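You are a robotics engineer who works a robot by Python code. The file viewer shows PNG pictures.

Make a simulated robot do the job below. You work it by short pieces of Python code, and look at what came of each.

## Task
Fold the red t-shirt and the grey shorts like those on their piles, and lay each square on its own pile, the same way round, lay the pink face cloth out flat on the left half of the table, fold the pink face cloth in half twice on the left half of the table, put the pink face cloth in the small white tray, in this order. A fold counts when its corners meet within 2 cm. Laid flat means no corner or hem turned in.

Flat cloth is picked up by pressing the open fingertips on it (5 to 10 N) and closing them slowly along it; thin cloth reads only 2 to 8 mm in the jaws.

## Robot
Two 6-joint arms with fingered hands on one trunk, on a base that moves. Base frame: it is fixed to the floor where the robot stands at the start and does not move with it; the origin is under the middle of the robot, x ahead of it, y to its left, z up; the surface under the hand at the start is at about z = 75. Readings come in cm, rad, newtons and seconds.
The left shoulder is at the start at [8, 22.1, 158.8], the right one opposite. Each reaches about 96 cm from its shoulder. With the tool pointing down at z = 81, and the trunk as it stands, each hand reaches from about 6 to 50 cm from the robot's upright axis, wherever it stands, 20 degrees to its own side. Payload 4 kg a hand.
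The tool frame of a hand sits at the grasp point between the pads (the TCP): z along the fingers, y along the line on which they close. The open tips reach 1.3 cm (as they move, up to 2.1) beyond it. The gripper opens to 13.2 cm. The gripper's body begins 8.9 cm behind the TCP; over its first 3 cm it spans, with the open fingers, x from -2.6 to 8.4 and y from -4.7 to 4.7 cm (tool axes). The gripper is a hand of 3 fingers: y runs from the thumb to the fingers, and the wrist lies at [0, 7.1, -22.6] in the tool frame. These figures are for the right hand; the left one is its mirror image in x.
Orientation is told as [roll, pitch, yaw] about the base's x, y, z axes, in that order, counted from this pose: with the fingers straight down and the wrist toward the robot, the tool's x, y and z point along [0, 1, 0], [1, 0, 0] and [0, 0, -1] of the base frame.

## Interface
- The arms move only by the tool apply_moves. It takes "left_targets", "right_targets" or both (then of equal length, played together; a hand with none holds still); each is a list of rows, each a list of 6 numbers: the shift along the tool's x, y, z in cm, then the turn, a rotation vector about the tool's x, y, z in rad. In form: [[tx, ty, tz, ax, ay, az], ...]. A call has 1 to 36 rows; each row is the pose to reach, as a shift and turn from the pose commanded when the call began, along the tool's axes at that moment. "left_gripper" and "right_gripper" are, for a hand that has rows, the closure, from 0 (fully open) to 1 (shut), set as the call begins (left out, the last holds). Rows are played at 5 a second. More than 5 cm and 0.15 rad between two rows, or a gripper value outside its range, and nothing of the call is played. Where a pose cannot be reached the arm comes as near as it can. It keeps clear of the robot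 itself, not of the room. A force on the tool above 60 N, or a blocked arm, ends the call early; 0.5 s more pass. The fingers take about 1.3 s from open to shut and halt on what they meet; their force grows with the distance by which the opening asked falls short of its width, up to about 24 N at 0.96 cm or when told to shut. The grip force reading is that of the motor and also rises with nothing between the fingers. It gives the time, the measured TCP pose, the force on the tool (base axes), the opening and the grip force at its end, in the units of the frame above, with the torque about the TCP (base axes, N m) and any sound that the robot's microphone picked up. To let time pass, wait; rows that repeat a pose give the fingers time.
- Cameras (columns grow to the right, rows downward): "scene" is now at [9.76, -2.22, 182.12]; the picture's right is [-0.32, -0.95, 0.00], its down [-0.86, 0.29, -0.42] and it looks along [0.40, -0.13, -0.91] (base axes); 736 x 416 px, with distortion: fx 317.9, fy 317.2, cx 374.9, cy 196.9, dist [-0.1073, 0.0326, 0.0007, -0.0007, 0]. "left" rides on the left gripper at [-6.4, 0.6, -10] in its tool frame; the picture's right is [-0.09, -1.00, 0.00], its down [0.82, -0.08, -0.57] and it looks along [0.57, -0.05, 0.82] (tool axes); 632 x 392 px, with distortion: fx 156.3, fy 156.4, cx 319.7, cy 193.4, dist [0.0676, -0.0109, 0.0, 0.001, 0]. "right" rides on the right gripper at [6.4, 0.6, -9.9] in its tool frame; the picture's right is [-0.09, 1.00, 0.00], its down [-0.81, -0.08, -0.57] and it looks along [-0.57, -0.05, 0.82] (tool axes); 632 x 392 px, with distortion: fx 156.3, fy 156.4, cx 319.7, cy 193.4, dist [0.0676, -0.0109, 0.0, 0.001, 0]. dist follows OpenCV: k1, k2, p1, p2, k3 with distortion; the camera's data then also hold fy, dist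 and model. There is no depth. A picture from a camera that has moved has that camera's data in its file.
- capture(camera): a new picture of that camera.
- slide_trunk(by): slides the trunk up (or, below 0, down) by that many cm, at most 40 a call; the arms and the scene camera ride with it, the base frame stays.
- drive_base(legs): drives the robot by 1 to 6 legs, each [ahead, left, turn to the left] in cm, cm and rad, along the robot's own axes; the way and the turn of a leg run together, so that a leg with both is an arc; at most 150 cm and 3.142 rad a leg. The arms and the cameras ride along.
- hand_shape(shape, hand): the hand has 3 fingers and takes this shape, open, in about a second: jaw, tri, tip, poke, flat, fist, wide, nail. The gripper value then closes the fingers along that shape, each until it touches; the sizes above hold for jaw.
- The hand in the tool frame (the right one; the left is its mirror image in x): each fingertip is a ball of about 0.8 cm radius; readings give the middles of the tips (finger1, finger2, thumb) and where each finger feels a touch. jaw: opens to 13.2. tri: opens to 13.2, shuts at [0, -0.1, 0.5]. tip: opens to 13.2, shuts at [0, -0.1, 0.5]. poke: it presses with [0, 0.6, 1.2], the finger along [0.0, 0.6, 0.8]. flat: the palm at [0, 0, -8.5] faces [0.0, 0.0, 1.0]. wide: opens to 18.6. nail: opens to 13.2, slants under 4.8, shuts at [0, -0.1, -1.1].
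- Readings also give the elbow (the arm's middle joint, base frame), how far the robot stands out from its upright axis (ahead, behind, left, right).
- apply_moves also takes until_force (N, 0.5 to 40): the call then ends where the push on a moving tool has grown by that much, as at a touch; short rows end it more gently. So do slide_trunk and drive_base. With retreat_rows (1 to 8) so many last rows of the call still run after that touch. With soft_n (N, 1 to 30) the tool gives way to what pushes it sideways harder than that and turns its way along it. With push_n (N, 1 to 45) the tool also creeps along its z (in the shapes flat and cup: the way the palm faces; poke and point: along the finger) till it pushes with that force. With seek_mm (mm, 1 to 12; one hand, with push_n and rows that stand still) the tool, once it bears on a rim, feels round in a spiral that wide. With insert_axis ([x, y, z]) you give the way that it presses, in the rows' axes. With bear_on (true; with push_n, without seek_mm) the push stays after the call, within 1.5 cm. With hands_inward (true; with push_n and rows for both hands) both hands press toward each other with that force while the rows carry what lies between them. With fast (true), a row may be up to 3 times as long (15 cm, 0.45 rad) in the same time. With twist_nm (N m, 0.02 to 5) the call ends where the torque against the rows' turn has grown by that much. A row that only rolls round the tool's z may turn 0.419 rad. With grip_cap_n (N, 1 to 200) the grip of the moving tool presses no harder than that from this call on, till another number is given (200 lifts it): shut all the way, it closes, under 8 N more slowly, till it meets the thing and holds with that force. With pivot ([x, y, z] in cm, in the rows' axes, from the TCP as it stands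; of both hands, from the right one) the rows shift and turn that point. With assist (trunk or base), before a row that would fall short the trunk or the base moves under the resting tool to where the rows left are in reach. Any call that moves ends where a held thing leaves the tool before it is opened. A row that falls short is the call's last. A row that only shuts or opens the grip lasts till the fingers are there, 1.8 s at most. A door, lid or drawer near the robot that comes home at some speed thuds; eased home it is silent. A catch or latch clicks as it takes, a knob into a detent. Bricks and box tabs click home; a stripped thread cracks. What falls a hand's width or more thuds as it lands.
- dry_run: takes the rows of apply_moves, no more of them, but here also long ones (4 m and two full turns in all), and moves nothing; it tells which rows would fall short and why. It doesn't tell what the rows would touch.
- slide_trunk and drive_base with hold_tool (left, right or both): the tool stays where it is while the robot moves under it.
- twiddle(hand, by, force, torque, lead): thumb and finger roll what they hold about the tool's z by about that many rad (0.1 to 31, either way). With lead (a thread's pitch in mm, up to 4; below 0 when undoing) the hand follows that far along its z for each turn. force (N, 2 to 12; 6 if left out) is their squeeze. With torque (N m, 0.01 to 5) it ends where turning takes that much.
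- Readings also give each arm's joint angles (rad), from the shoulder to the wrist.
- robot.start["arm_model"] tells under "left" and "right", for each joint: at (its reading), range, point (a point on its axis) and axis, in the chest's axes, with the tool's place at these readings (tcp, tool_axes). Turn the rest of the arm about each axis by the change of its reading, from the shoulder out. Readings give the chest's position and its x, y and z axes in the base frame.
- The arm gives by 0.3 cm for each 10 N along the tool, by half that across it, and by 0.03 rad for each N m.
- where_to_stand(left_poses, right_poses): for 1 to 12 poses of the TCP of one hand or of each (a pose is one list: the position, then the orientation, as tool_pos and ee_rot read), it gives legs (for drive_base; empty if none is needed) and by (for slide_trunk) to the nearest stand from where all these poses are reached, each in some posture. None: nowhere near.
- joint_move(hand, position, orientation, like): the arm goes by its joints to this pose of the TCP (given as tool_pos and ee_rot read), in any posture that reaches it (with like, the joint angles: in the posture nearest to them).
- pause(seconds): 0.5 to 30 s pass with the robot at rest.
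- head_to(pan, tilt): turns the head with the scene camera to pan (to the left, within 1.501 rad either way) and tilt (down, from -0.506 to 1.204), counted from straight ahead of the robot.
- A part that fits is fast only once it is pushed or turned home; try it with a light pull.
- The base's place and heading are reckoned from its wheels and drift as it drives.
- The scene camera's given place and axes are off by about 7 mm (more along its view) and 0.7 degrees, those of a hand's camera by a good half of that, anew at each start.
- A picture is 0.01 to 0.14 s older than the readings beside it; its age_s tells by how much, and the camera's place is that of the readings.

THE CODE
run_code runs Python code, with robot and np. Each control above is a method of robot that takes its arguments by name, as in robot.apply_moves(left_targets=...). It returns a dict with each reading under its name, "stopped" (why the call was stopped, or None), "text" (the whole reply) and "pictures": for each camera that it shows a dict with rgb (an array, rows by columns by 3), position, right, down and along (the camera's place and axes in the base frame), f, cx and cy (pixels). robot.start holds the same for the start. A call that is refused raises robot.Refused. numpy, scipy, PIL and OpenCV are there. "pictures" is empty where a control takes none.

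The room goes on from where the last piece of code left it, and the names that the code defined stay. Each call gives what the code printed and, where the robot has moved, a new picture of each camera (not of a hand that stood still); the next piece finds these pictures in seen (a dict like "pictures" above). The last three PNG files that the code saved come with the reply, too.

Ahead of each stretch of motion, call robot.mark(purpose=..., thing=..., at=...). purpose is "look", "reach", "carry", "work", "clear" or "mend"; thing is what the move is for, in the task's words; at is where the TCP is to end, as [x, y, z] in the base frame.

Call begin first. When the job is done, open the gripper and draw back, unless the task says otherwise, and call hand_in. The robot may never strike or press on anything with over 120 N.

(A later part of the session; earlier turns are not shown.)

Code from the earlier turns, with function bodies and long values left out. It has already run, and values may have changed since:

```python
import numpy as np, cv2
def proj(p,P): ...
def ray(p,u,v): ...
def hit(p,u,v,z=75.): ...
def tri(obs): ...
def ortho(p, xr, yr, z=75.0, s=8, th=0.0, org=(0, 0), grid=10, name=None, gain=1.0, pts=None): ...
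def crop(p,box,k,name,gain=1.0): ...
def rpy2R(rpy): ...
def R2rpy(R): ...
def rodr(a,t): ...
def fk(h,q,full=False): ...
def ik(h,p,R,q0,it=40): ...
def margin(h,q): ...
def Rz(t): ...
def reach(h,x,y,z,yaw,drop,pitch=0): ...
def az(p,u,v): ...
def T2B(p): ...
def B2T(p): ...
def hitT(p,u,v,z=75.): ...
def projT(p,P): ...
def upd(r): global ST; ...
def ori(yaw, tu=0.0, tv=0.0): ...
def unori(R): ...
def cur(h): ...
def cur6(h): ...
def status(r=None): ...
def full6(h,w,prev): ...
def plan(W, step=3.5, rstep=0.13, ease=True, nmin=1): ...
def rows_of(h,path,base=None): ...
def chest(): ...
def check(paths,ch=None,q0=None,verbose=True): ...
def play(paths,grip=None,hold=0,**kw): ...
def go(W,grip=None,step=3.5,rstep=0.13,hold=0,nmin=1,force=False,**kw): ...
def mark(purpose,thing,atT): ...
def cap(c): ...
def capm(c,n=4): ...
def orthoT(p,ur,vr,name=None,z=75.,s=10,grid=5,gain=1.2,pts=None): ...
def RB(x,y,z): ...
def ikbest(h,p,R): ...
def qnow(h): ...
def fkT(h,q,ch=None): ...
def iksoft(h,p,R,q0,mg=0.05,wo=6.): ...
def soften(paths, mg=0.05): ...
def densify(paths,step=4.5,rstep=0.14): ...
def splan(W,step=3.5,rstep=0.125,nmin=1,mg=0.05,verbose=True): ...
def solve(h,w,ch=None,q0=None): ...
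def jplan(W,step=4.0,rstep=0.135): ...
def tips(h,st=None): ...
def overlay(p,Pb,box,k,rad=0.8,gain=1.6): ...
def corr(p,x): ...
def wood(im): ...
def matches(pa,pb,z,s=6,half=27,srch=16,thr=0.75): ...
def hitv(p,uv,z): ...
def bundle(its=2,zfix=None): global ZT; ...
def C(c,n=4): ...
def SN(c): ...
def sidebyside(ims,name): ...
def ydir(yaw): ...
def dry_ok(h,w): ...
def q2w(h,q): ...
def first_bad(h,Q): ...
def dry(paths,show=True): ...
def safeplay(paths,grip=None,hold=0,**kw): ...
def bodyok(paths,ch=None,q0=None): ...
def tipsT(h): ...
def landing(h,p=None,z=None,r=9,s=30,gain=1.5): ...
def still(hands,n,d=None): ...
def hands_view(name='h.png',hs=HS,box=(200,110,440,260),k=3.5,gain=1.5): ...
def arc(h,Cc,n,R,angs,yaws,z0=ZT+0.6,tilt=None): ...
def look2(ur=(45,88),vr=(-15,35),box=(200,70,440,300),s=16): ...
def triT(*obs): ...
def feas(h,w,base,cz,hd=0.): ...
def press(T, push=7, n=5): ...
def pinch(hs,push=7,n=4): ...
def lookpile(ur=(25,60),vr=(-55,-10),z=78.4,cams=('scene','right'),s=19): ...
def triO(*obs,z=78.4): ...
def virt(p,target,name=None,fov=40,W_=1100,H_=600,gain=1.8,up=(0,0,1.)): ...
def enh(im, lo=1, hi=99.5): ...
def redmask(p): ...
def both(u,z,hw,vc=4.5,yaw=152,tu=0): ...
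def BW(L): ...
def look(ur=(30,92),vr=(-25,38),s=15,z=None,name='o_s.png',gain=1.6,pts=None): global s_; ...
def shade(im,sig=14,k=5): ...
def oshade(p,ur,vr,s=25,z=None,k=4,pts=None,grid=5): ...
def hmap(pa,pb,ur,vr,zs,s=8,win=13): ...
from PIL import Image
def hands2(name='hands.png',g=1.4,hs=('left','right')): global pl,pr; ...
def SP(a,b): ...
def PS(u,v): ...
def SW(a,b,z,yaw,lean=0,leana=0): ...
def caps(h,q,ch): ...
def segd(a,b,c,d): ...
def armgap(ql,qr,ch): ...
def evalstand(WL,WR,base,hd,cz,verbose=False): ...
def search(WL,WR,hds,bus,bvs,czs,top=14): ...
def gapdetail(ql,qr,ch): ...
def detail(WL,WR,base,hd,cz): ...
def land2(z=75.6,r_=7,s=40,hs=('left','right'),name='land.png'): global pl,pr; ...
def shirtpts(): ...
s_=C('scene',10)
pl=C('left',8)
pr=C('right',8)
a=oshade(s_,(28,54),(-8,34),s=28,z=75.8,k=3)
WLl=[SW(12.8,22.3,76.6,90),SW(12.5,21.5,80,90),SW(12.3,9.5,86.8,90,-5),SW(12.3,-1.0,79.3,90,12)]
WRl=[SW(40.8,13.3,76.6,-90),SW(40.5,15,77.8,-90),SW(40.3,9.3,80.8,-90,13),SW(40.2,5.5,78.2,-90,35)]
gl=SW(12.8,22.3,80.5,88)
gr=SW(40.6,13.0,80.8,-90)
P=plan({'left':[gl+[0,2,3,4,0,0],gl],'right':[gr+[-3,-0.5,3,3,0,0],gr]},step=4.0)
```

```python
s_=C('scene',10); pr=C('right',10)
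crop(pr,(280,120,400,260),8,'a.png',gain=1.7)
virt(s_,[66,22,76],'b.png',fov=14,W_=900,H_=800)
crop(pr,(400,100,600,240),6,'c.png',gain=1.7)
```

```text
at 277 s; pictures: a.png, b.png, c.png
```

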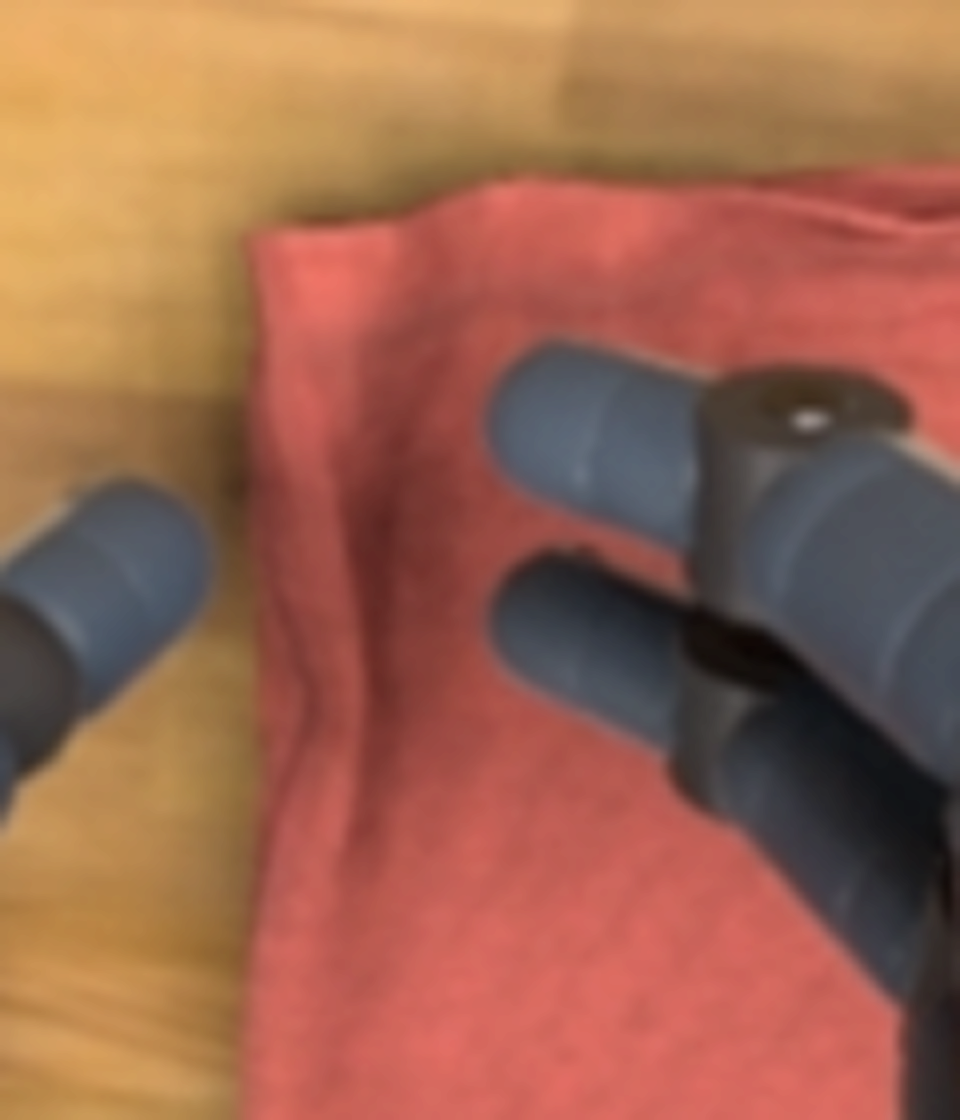

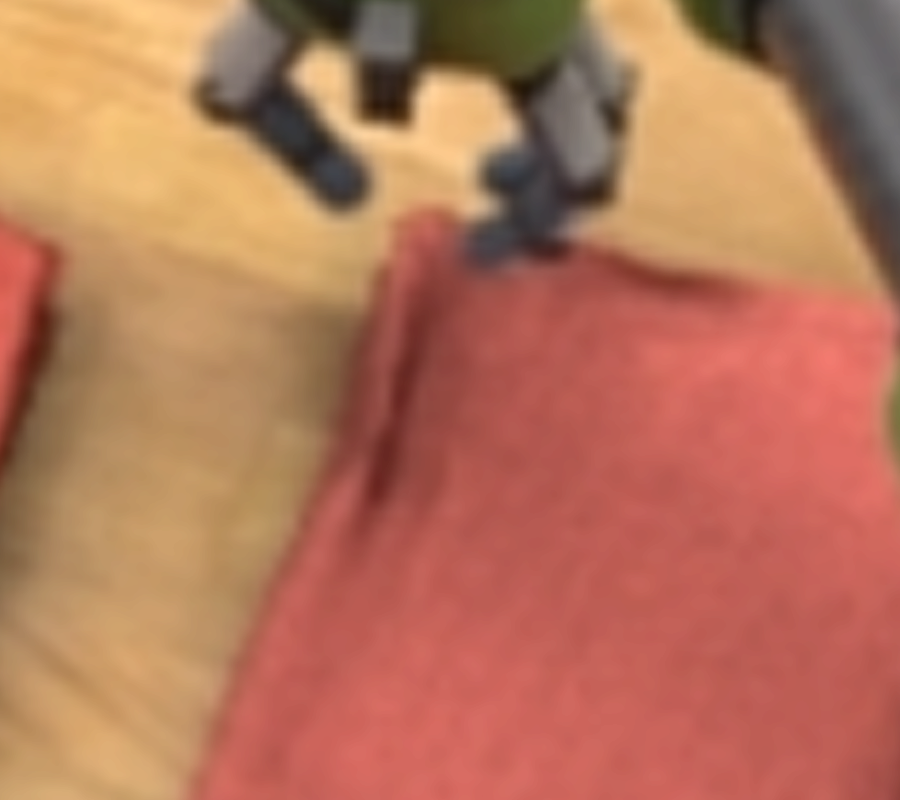

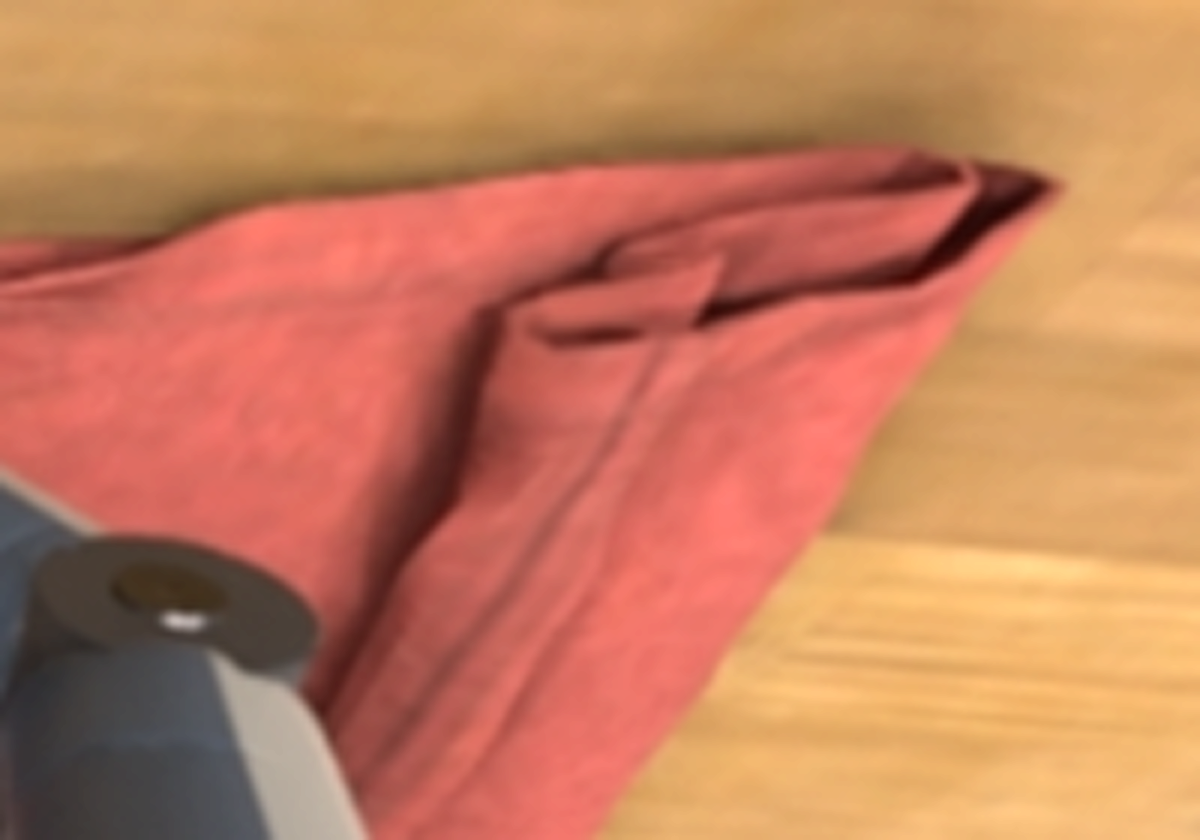

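```python
gl2=np.array([40.5,28.3,77.1,98,0,0]); gr2=np.array([69.3,25.1,77.2,-80.1,0,0])
P=plan({'left':[gl2],'right':[gr2]},step=2.0); r=play(P,grip={'right':0.85})
r=press({'left':gl2,'right':gr2},push=6,n=4); status()
r=pinch(['left','right'],push=6); status()
print(PS(*cur6('left')[:2]),PS(*cur6('right')[:2]))
mark('work','red t-shirt',SW(12.5,20.8,80.5,90)[:3])
P=plan({'left':[SW(12.5,21.6,78.6,89),SW(12.3,20.7,80.6,90)],'right':[SW(40.3,13.8,77.7,-90),SW(40.2,13.4,78.5,-90)]},step=1.5); check(P); r=safeplay(P); status()
hands2(); look((28,82),(-25,45),16,pts=shirtpts())
```

```text
t 279.1 stopped None base [12.2  2.3] 0.073 chest z 144.22
  left [40.6 28.3 76.6 98.2  0.6  0. ] F [ 0.8 -0.8  7.3] w 2.73 gf 0.0 q [-0.03 -0.22  1.68  0.69 -1.6   1.35]
  right [ 69.3  25.2  76.6 -80.5  -0.    0.1] F [-0.8 -0.5  6.3] w 2.06 gf 0.0 q [-0.31  0.61  0.56  0.77 -0.96  1.68]
after slow close {'left': 0.0, 'right': 0.0}
t 281.5 stopped None base [12.2  2.3] 0.073 chest z 144.2
  left [40.7 28.1 76.6 98.2  0.5  0.1] F [ 0.2 -1.3  6.2] w 0.0 gf 23.8 q [-0.03 -0.22  1.68  0.68 -1.6   1.35]
  right [ 69.4  25.2  76.5 -80.3  -0.1   0.2] F [-0.1 -0.4  4.9] w 0.0 gf 24.1 q [-0.31  0.61  0.57  0.77 -0.96  1.68]
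[12.67577685 21.66503663] [40.47032815 13.90533187]
 chk left n 5 err 0.02 margin [1.81 0.9  0.73 2.17 0.35 1.52] maxdq [0.02 0.01 0.04 0.   0.02 0.04] |q5|min 1.59 elbow zmin 107 qend [-0.06 -0.25  1.83  0.69 -1.66  1.49]
 chk right n 5 err 0.02 margin [1.56 1.56 0.57 2.11 0.95 1.23] maxdq [0.   0.02 0.07 0.02 0.03 0.03] |q5|min 0.96 elbow zmin 114 qend [-0.3   0.54  0.76  0.71 -1.06  1.77]
t 283.0 stopped None base [12.2  2.3] 0.073 chest z 144.18
  left [40.5 27.1 80.3 99.7 -0.1 -0. ] F [ 0.6 -0.1 -0.6] w 0.0 gf 23.7 q [-0.06 -0.25  1.82  0.69 -1.65  1.47]
  right [ 69.   24.6  78.3 -79.9  -0.    0.2] F [ 0.6 -0.5  0.3] w 0.0 gf 23.9 q [-0.3   0.53  0.77  0.72 -1.05  1.76]
at 285 s; pictures: scene, right, left, hands.png, o_s.png
```

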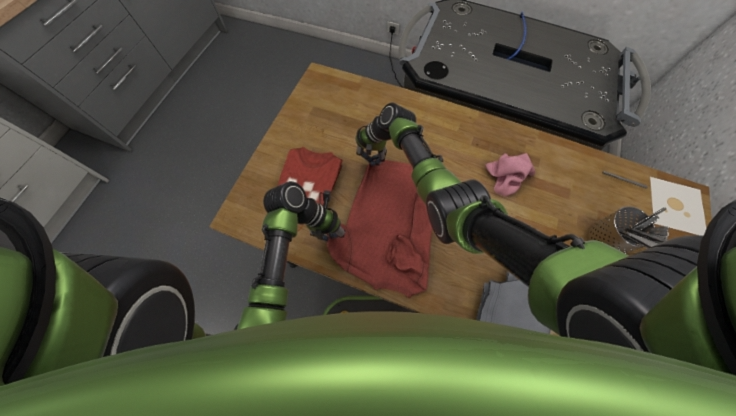

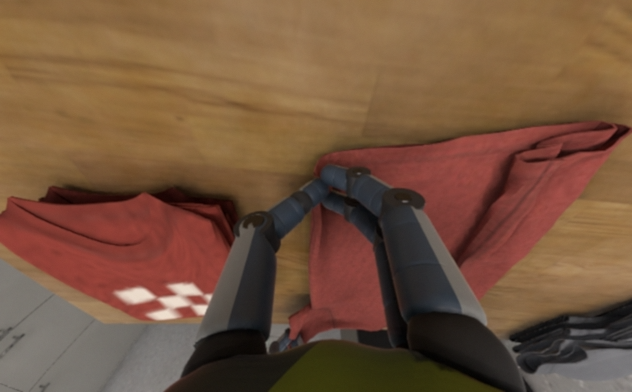

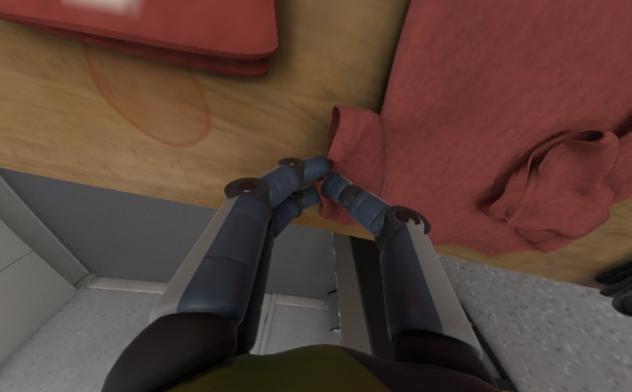

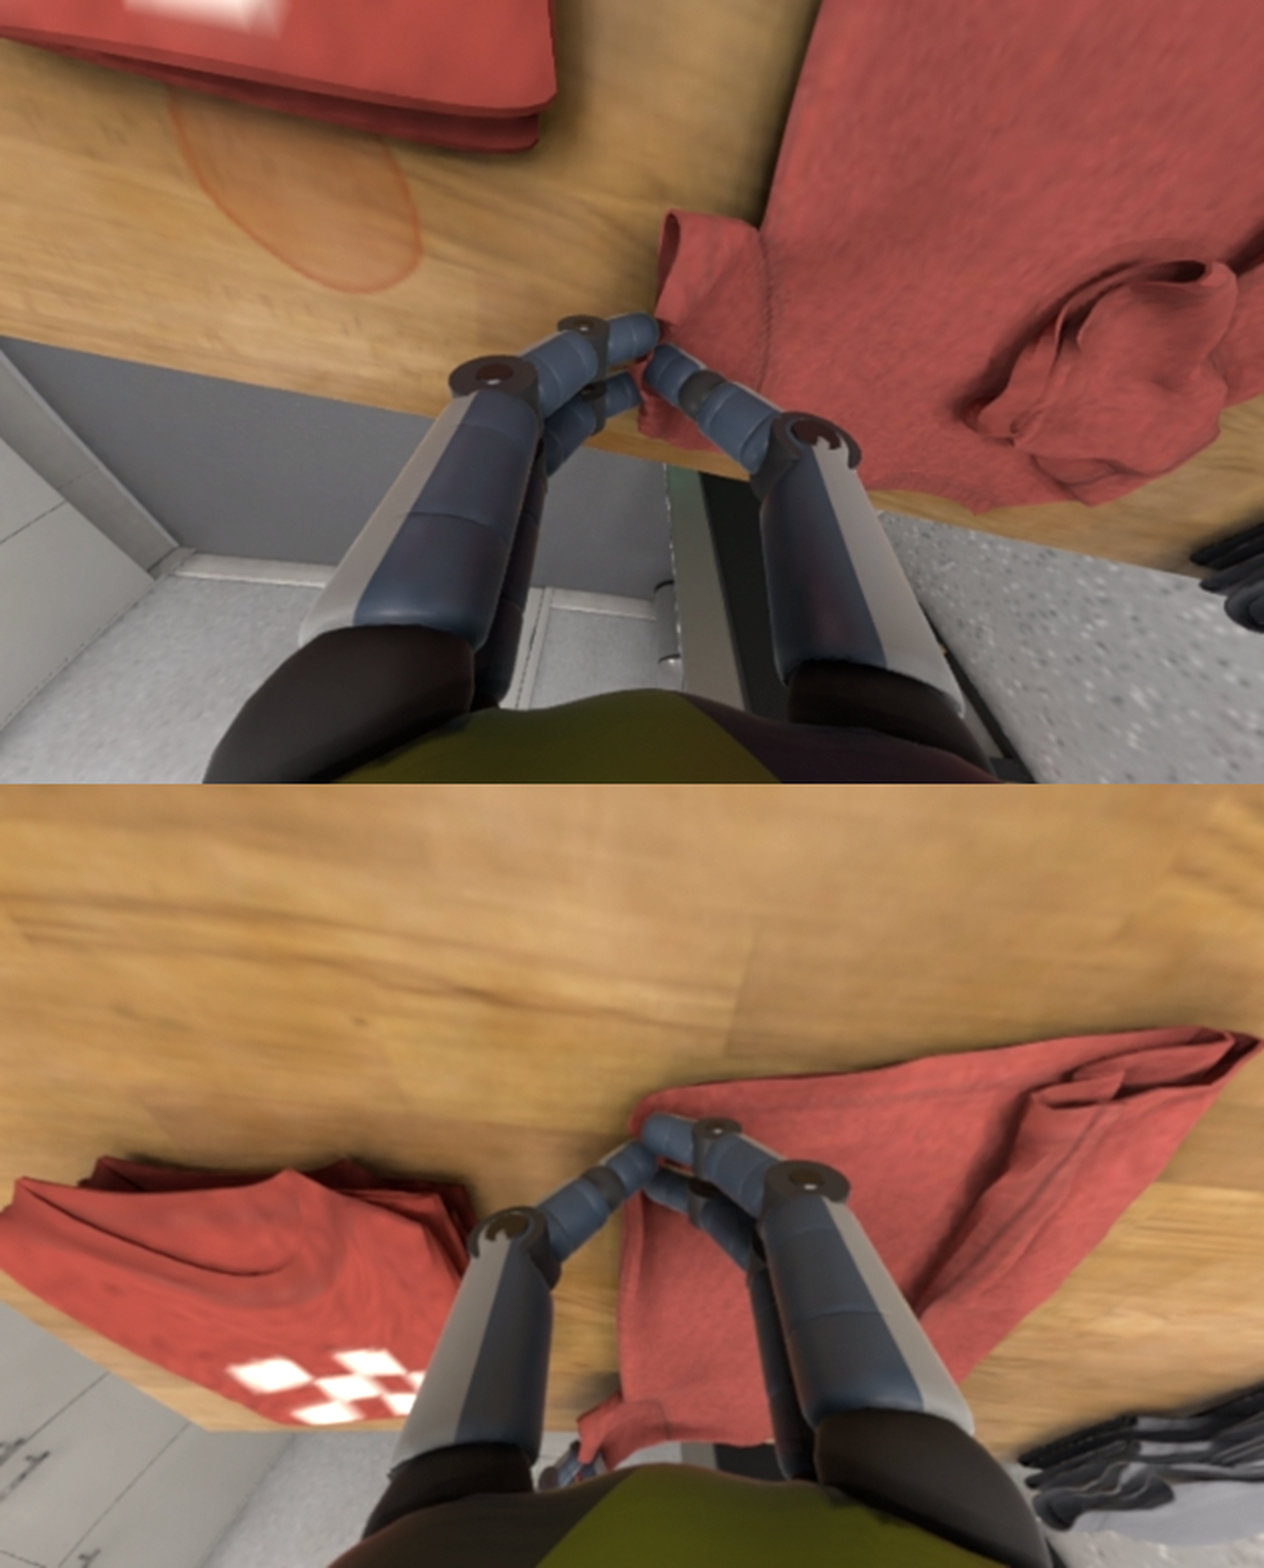

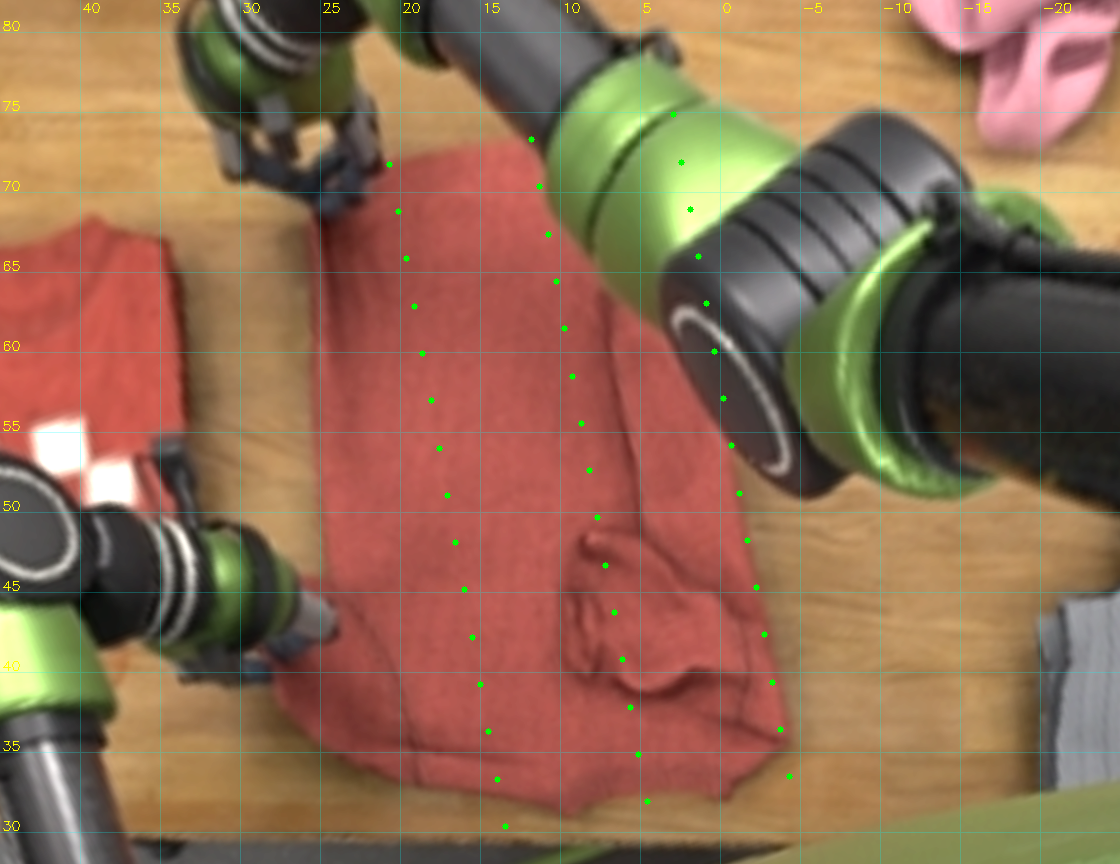

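```python
WR=[SW(40.2,11.5,79.5,-90,3),SW(40.1,9.4,80.2,-90,13),SW(40.0,7.8,79.7,-90,23),SW(40.0,6.6,78.8,-90,32),SW(40.0,6.0,78.2,-90,38)]
WL=[SW(12.2,16,84,90,-3),SW(12.0,9.8,86.3,91,-4),SW(11.9,5.8,84,92,2),SW(11.8,2.3,81.5,94,8),SW(11.8,-0.3,79.5,95,13)]
detail(WL,WR,(12.2,2.3),20.6,144.1)
P=plan({'left':WL,'right':WR},step=2.6); check(P); print(bodyok(P))
mark('work','red t-shirt',WL[-1][:3])
r=safeplay(P); status()
hands2(); look((28,82),(-25,45),16,pts=shirtpts())
```

```text
left [[-0.19 -0.26  1.93  0.75 -1.64  1.65]
 [-0.4  -0.25  1.98  0.74 -1.53  1.85]
 [-0.61 -0.21  1.9   0.6  -1.4   2.01]
 [-0.77 -0.14  1.78  0.45 -1.3   2.18]
 [-0.89 -0.06  1.65  0.33 -1.25  2.3 ]]
right [[-0.25  0.47  0.91  0.75 -1.14  1.76]
 [-0.14  0.39  0.99  0.95 -1.2   1.62]
 [-0.05  0.38  0.93  1.15 -1.25  1.43]
 [ 0.03  0.41  0.75  1.34 -1.31  1.23]
 [ 0.07  0.49  0.54  1.45 -1.37  1.05]]
[(14.7, 'body', 'elb'), (15.0, 'cam', 'body')]
[(11.4, 'body', 'elb'), (12.9, 'body', 'fore')]
[(9.2, 'body', 'elb'), (10.5, 'wrist', 'elb')]
[(7.6, 'body', 'elb'), (8.5, 'wrist', 'elb')]
[(6.0, 'wristball', 'elb'), (6.9, 'wristball', 'upper')]
 chk left n 12 err 0.00 margin [0.98 0.89 0.58 2.11 0.35 0.7 ] maxdq [0.11 0.05 0.08 0.09 0.07 0.1 ] |q5|min 1.25 elbow zmin 106 qend [-0.89 -0.06  1.65  0.33 -1.25  2.3 ]
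 chk right n 12 err 0.01 margin [1.57 1.53 0.49 1.41 0.64 1.23] maxdq [0.05 0.04 0.12 0.11 0.04 0.12] |q5|min 1.05 elbow zmin 111 qend [ 0.07  0.49  0.53  1.45 -1.37  1.05]
True
t 289.3 stopped None base [12.2  2.3] 0.073 chest z 144.2
  left [ 43.5   6.5  79.4 105.2  -2.4  12.8] F [1.  0.7 0.2] w 0.0 gf 23.8 q [-0.88 -0.08  1.66  0.33 -1.24  2.29]
  right [ 70.2  17.5  78.3 -80.3  -6.4  37.4] F [-0.7  0.2 -0.2] w 0.0 gf 24.3 q [ 0.06  0.49  0.54  1.45 -1.36  1.05]
at 289 s; pictures: scene, right, left, hands.png, o_s.png
```

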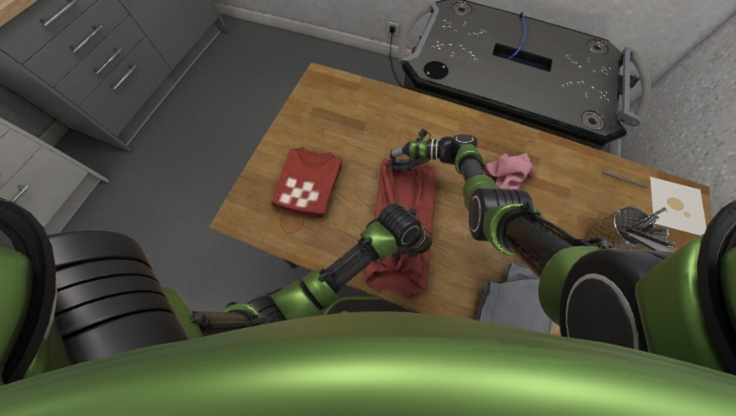

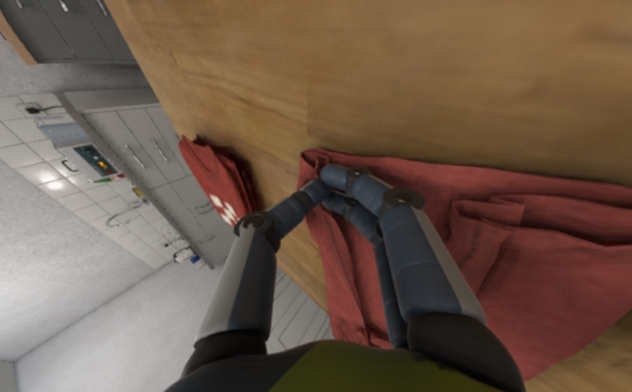

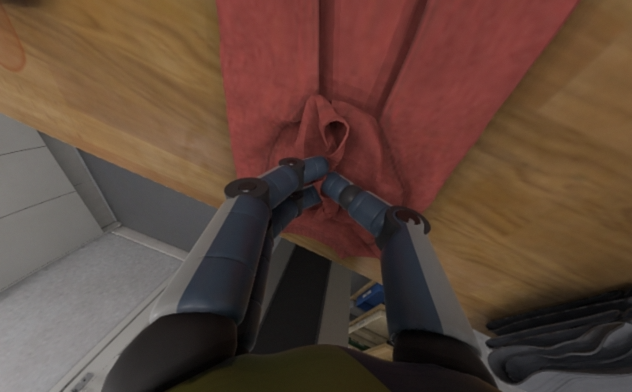

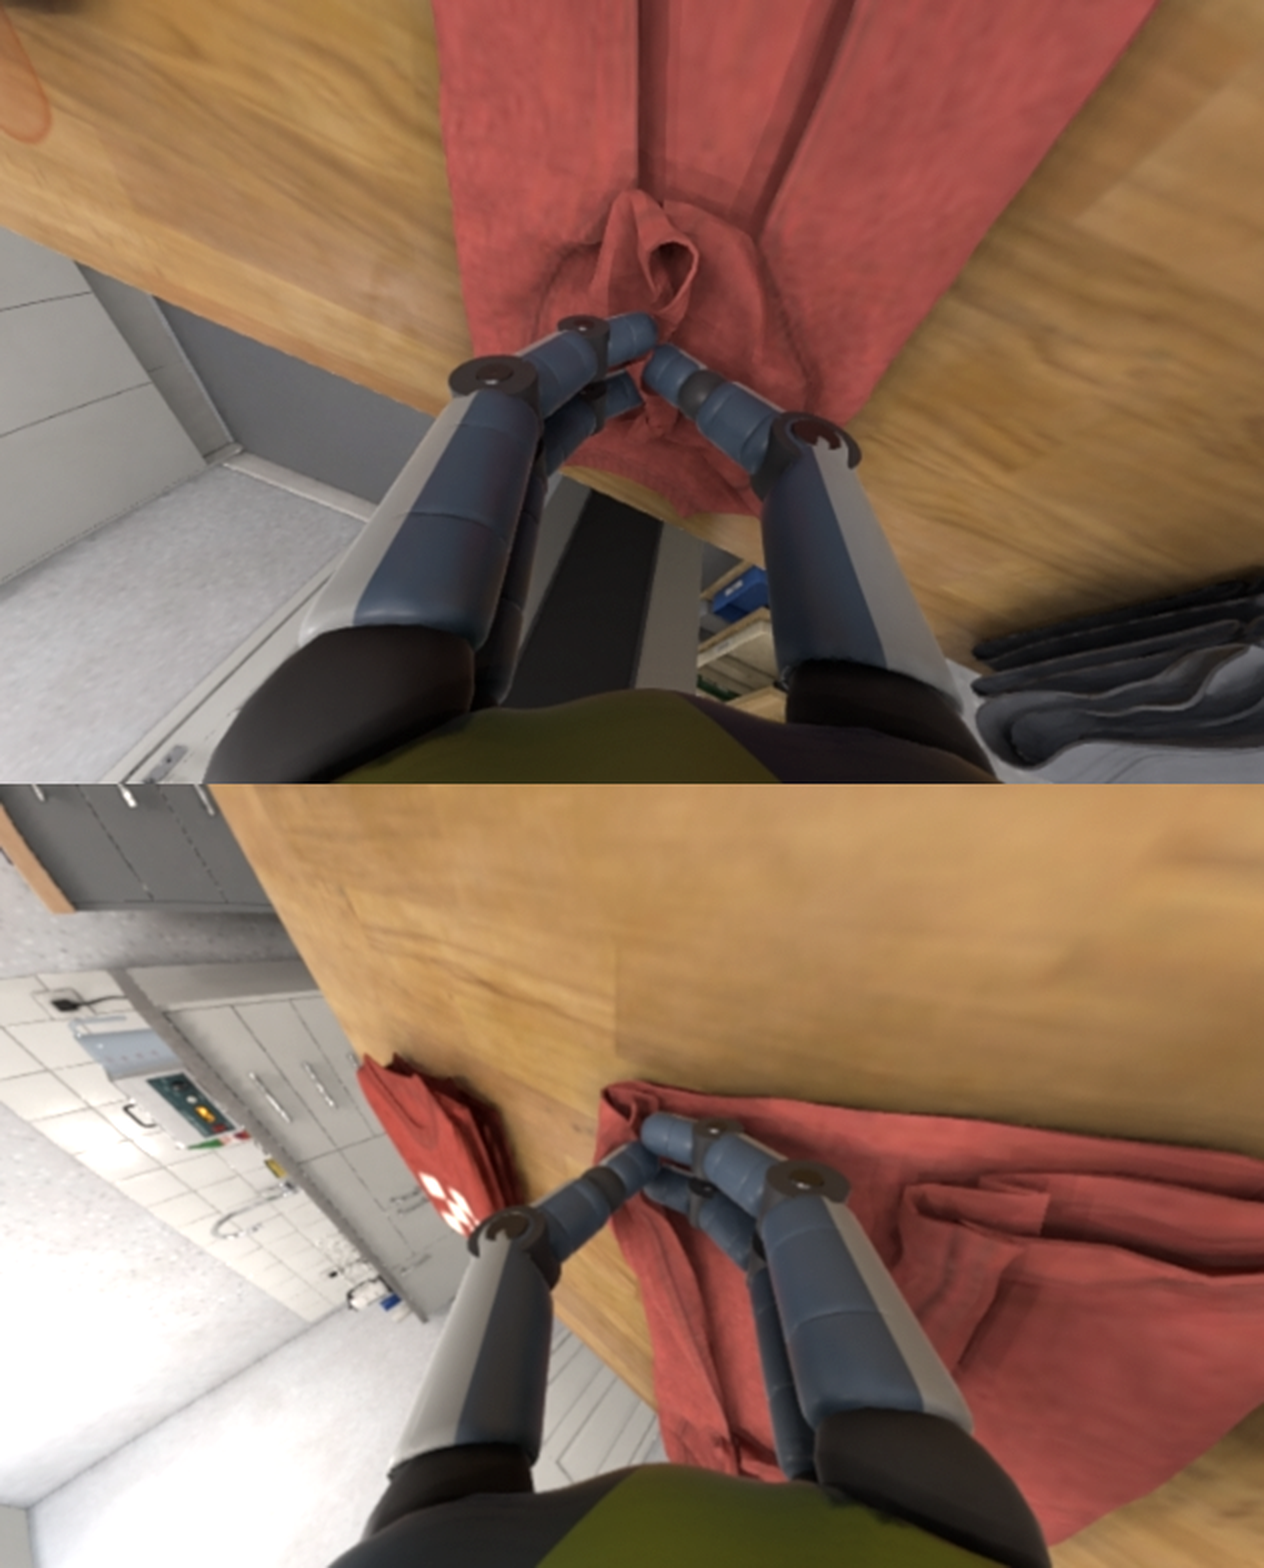

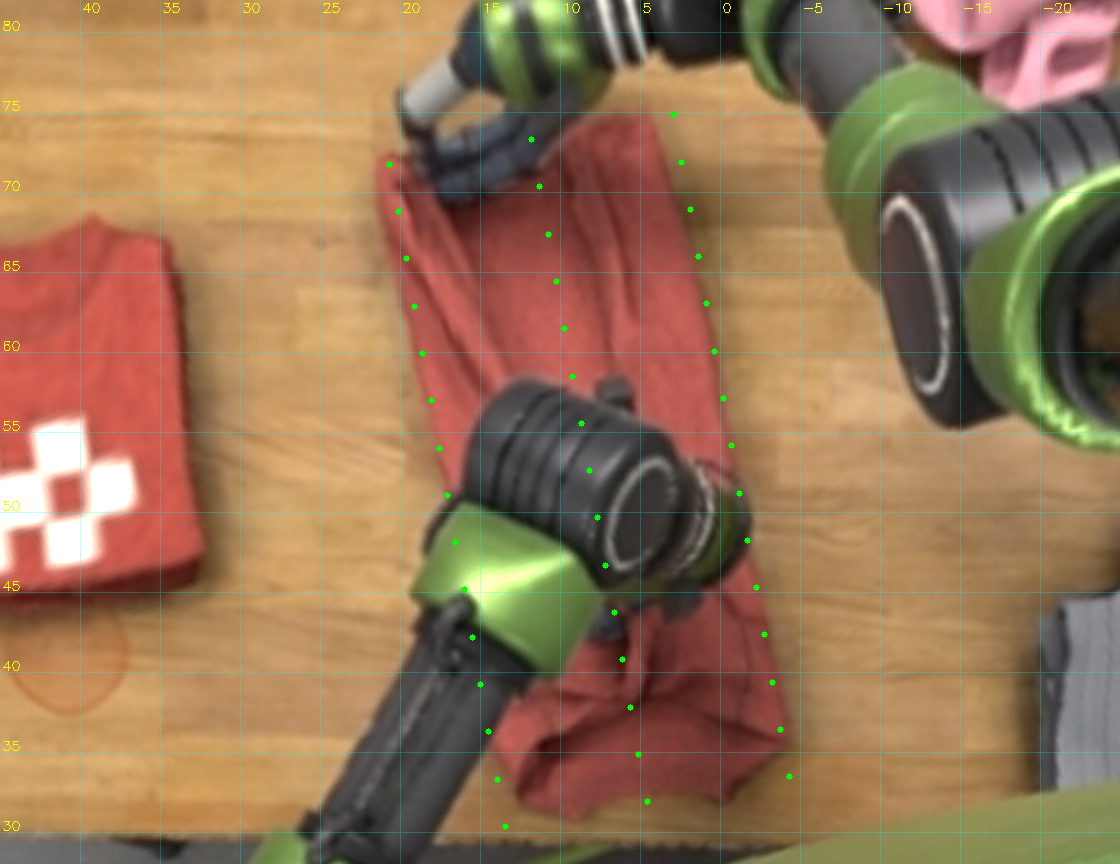

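```python
mark('clear','red t-shirt',[55,-14,88])
P=plan({'right':[SW(40.0,5.4,78.0,-90,39)]},step=2.0); r=safeplay(P)
r=upd(robot.apply_moves(**still(['right'],1),right_gripper=0.82))
WR=[SW(40.0,3.2,78.3,-90,38),SW(39.3,-1.5,81,-90,29),SW(35,-14,86,-90,10)]
WL=[SW(11.8,-0.3,79.4,95,17),SW(11.8,-0.4,79.2,95,24),SW(11.8,-0.5,79.1,95,31)]
detail(WL,WR,(12.2,2.3),20.6,144.1)
P=plan({'left':WL,'right':WR},step=3.0); check(P); print(bodyok(P))
r=safeplay(P); status()
r=upd(robot.apply_moves(**still(['left'],1),left_gripper=0.8))
WR=[SW(32,-18,87,-92,4),SW(28,-21,88,-100,0),SW(24,-22,88,-115,0)]
WL=[SW(11.8,-2.8,79.3,95,31),SW(12.2,-4,82.5,95,23),SW(20,18,89,112,3)]
detail(WL,WR,(12.2,2.3),20.6,144.1)
P=plan({'left':WL,'right':WR},step=3.4); check(P); print(bodyok(P))
r=safeplay(P); status()
hands2(); look((28,82),(-25,45),16,pts=shirtpts())
```

```text
left [[-0.92 -0.03  1.62  0.27 -1.28  2.35]
 [-0.98  0.02  1.55  0.16 -1.34  2.42]
 [-1.03  0.08  1.46  0.06 -1.39  2.48]]
right [[ 0.13  0.47  0.58  1.42 -1.42  1.07]
 [ 0.18  0.31  1.01  1.22 -1.48  1.35]
 [ 0.32  0.14  1.53  0.88 -1.74  1.56]]
[(5.7, 'wristball', 'elb'), (6.4, 'wristball', 'upper')]
[(3.0, 'wristball', 'elb'), (4.0, 'wristball', 'upper')]
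[(2.7, 'wristball', 'elb'), (4.4, 'wristball', 'fore')]
 chk left n 9 err 0.02 margin [0.84 1.1  0.93 2.57 0.61 0.53] maxdq [0.04 0.03 0.04 0.07 0.04 0.05] |q5|min 1.24 elbow zmin 107 qend [-1.02  0.08  1.47  0.06 -1.39  2.48]
 chk right n 9 err 0.01 margin [1.55 1.29 0.49 1.42 0.27 1.44] maxdq [0.04 0.09 0.24 0.12 0.06 0.16] |q5|min 1.38 elbow zmin 108 qend [ 0.32  0.14  1.53  0.88 -1.74  1.57]
True
t 293.8 stopped None base [12.2  2.3] 0.073 chest z 144.24
  left [ 43.5   5.9  79.2 104.6  -5.2  30.8] F [-0.9  0.6  0.8] w 0.0 gf 23.7 q [-1.03  0.08  1.46  0.06 -1.39  2.48]
  right [ 68.9  -3.4  86.1 -80.2  -1.9   9.9] F [-0.  -0.2 -0.2] w 2.45 gf 0.0 q [ 0.32  0.14  1.52  0.88 -1.74  1.56]
left [[-1.06  0.13  1.41  0.06 -1.39  2.51]
 [-1.02  0.09  1.57  0.16 -1.4   2.48]
 [-0.22 -0.11  1.96  0.58 -1.54  2.06]]
right [[ 0.38  0.06  1.69  0.78 -1.81  1.59]
 [ 0.44 -0.05  1.86  0.72 -1.8   1.67]
 [ 0.5  -0.2   2.    0.7  -1.68  1.81]]
[(1.3, 'wristball', 'elb'), (2.8, 'wristball', 'fore')]
[(4.3, 'wristball', 'elb'), (5.6, 'wristball', 'fore')]
[(29.6, 'upper', 'upper'), (29.6, 'elb', 'upper')]
 chk left n 13 err 0.01 margin [0.81 1.02 0.59 2.28 0.47 0.49] maxdq [0.1  0.06 0.14 0.09 0.03 0.06] |q5|min 1.39 elbow zmin 107 qend [-0.21 -0.12  1.96  0.58 -1.54  2.05]
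 chk right n 13 err 0.01 margin [1.38 0.95 0.56 2.01 0.19 1.19] maxdq [0.04 0.07 0.11 0.05 0.04 0.06] |q5|min 1.67 elbow zmin 107 qend [ 0.49 -0.2   2.    0.69 -1.67  1.82]
True
t 297.9 stopped None base [12.2  2.3] 0.073 chest z 144.1
  left [ 48.7  25.7  89.  122.1  -0.9   2.8] F [-0.1 -0.4  0. ] w 2.75 gf 0.0 q [-0.21 -0.11  1.95  0.58 -1.54  2.05]
  right [  59.4  -13.    88.  -104.8    0.1   -0. ] F [ 0.1 -0.8 -0.9] w 2.45 gf 0.2 q [ 0.49 -0.2   2.    0.69 -1.66  1.81]
at 298 s; pictures: scene, right, left, hands.png, o_s.png
```

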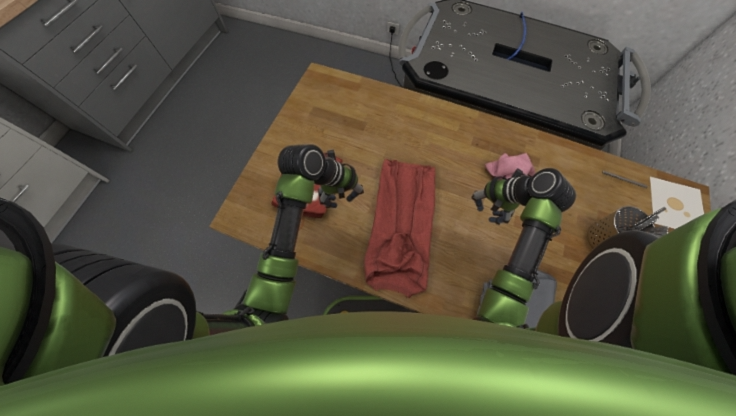

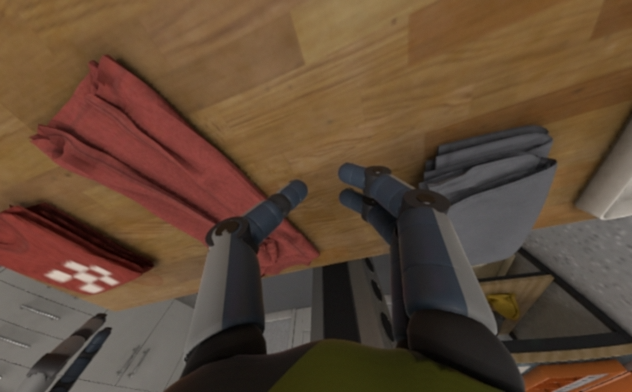

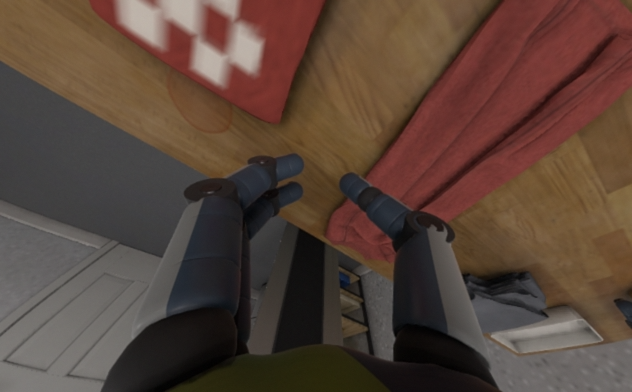

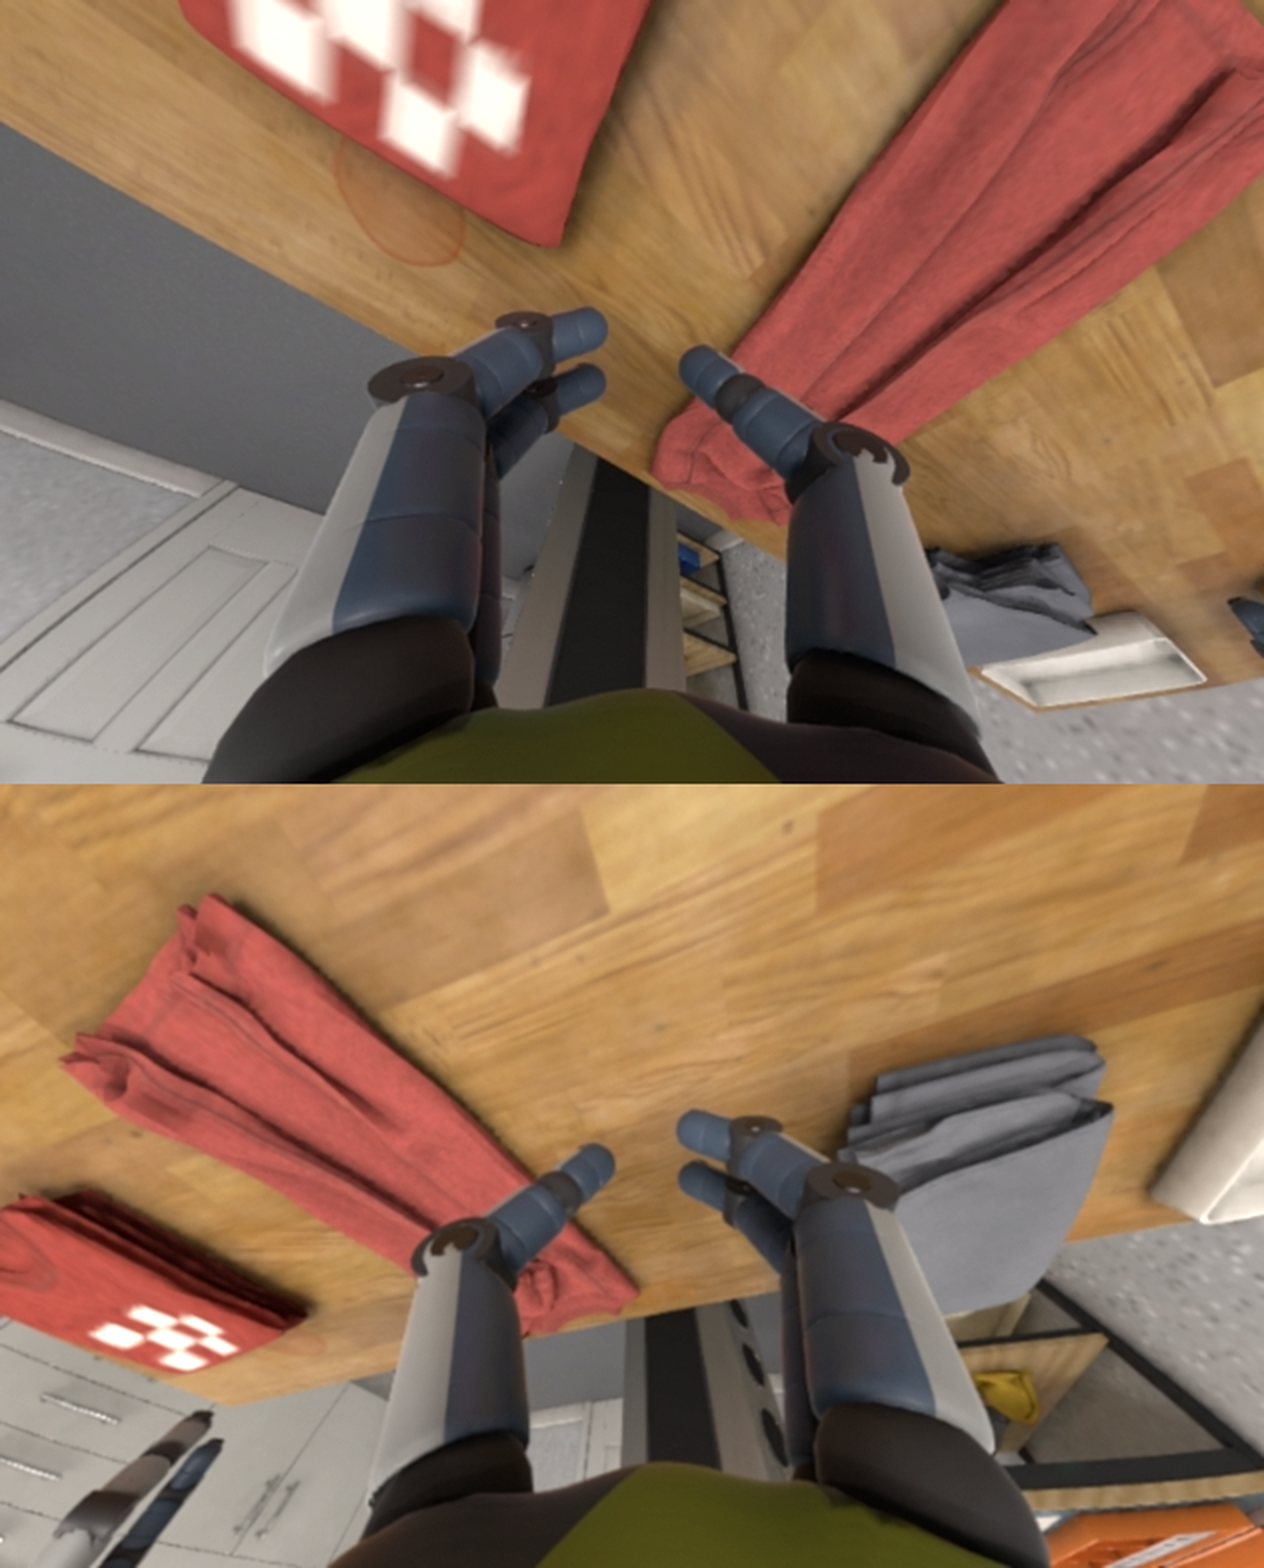

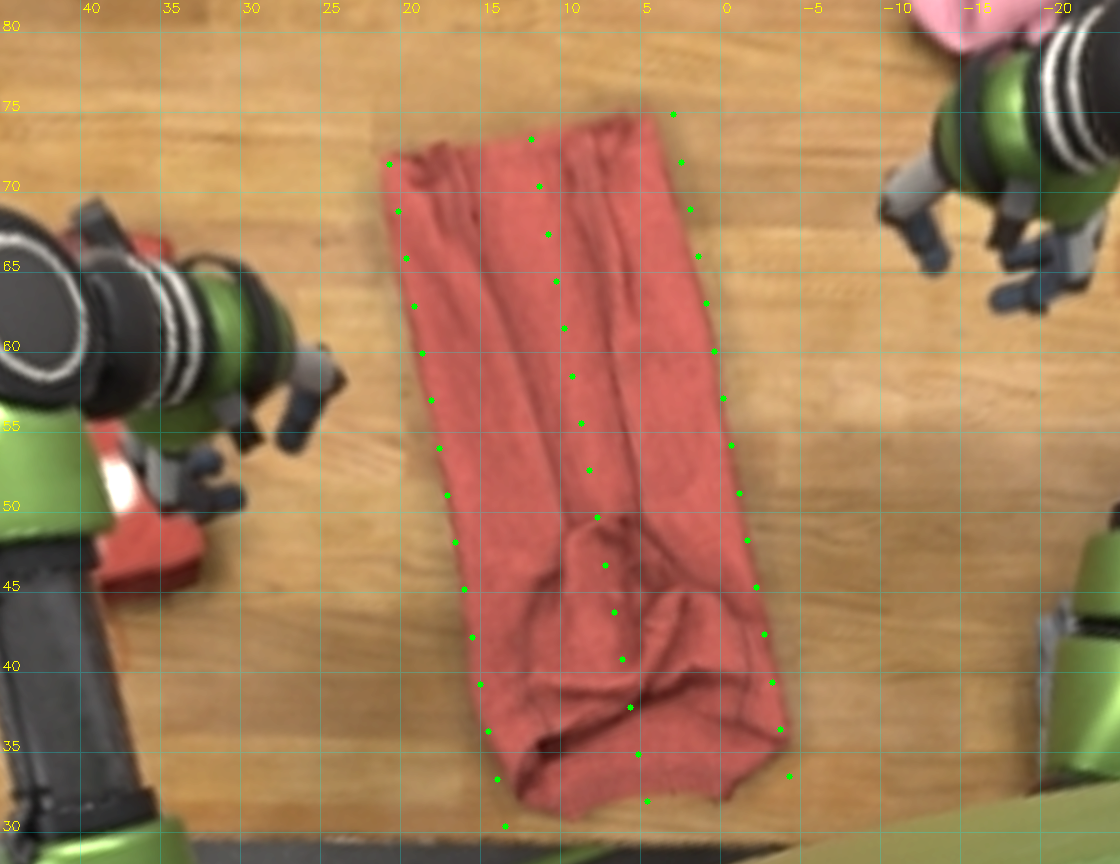

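```python
def maxyaw(h,a,b,z,base,hd,cz,leana=0,rng=None):
    sg=1 if h=='left' else -1; ok=[]
    for y in range(100,200,5):
        f_,q=feas(h,SW(a,b,z,sg*y,0,leana),base,cz,np.radians(hd))
        if f_: ok.append(y)
    return (min(ok),max(ok)) if ok else None
for hd in (9.9,20.6):
  for base in [(12.2,2.3),(9,0.6),(5,-0.1),(1,-0.8),(-3,-1.5)]:
    for cz in (144.1,):
        print(hd,base,cz,'hem',maxyaw('left',40.3,7.3,76.6,base,hd,cz),maxyaw('right',40.3,-5.3,76.6,base,hd,cz),
              'top',maxyaw('left',21,7,92,base,hd,cz),maxyaw('right',21,-6,92,base,hd,cz),
              'collar',maxyaw('left',2,6.5,77,base,hd,cz),maxyaw('right',2,-6.5,77,base,hd,cz),
              'lean',maxyaw('left',2,6.5,78.5,base,hd,cz,30),maxyaw('right',2,-6.5,78.5,base,hd,cz,30))
```

```text
9.9 (12.2, 2.3) 144.1 hem (100, 155) (100, 155) top (100, 145) (100, 145) collar (100, 125) (100, 130) lean (135, 195) (130, 195)
9.9 (9, 0.6) 144.1 hem (100, 155) (100, 155) top (100, 145) (100, 145) collar (100, 130) (100, 130) lean (100, 195) (100, 195)
9.9 (5, -0.1) 144.1 hem (125, 160) (130, 155) top (100, 150) (100, 145) collar (100, 135) (100, 135) lean (100, 195) (100, 195)
9.9 (1, -0.8) 144.1 hem None None top (100, 150) (100, 150) collar (100, 140) (100, 140) lean (100, 195) (100, 195)
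9.9 (-3, -1.5) 144.1 hem None None top (100, 150) (100, 150) collar (100, 145) (100, 145) lean (100, 195) (100, 195)
20.6 (12.2, 2.3) 144.1 hem (100, 155) (100, 155) top (100, 145) (100, 145) collar (100, 130) (100, 125) lean (100, 195) None
20.6 (9, 0.6) 144.1 hem (130, 160) (100, 155) top (100, 145) (100, 145) collar (100, 135) (100, 130) lean (100, 195) (130, 195)
20.6 (5, -0.1) 144.1 hem None (100, 155) top (100, 150) (100, 150) collar (100, 140) (100, 135) lean (100, 195) (100, 195)
20.6 (1, -0.8) 144.1 hem None (125, 160) top (100, 150) (100, 150) collar (100, 140) (100, 140) lean (100, 195) (100, 195)
20.6 (-3, -1.5) 144.1 hem None None top (100, 150) (100, 150) collar (100, 145) (100, 145) lean (100, 195) (100, 195)
at 298 s; pictures: none, as the robot has not moved
```

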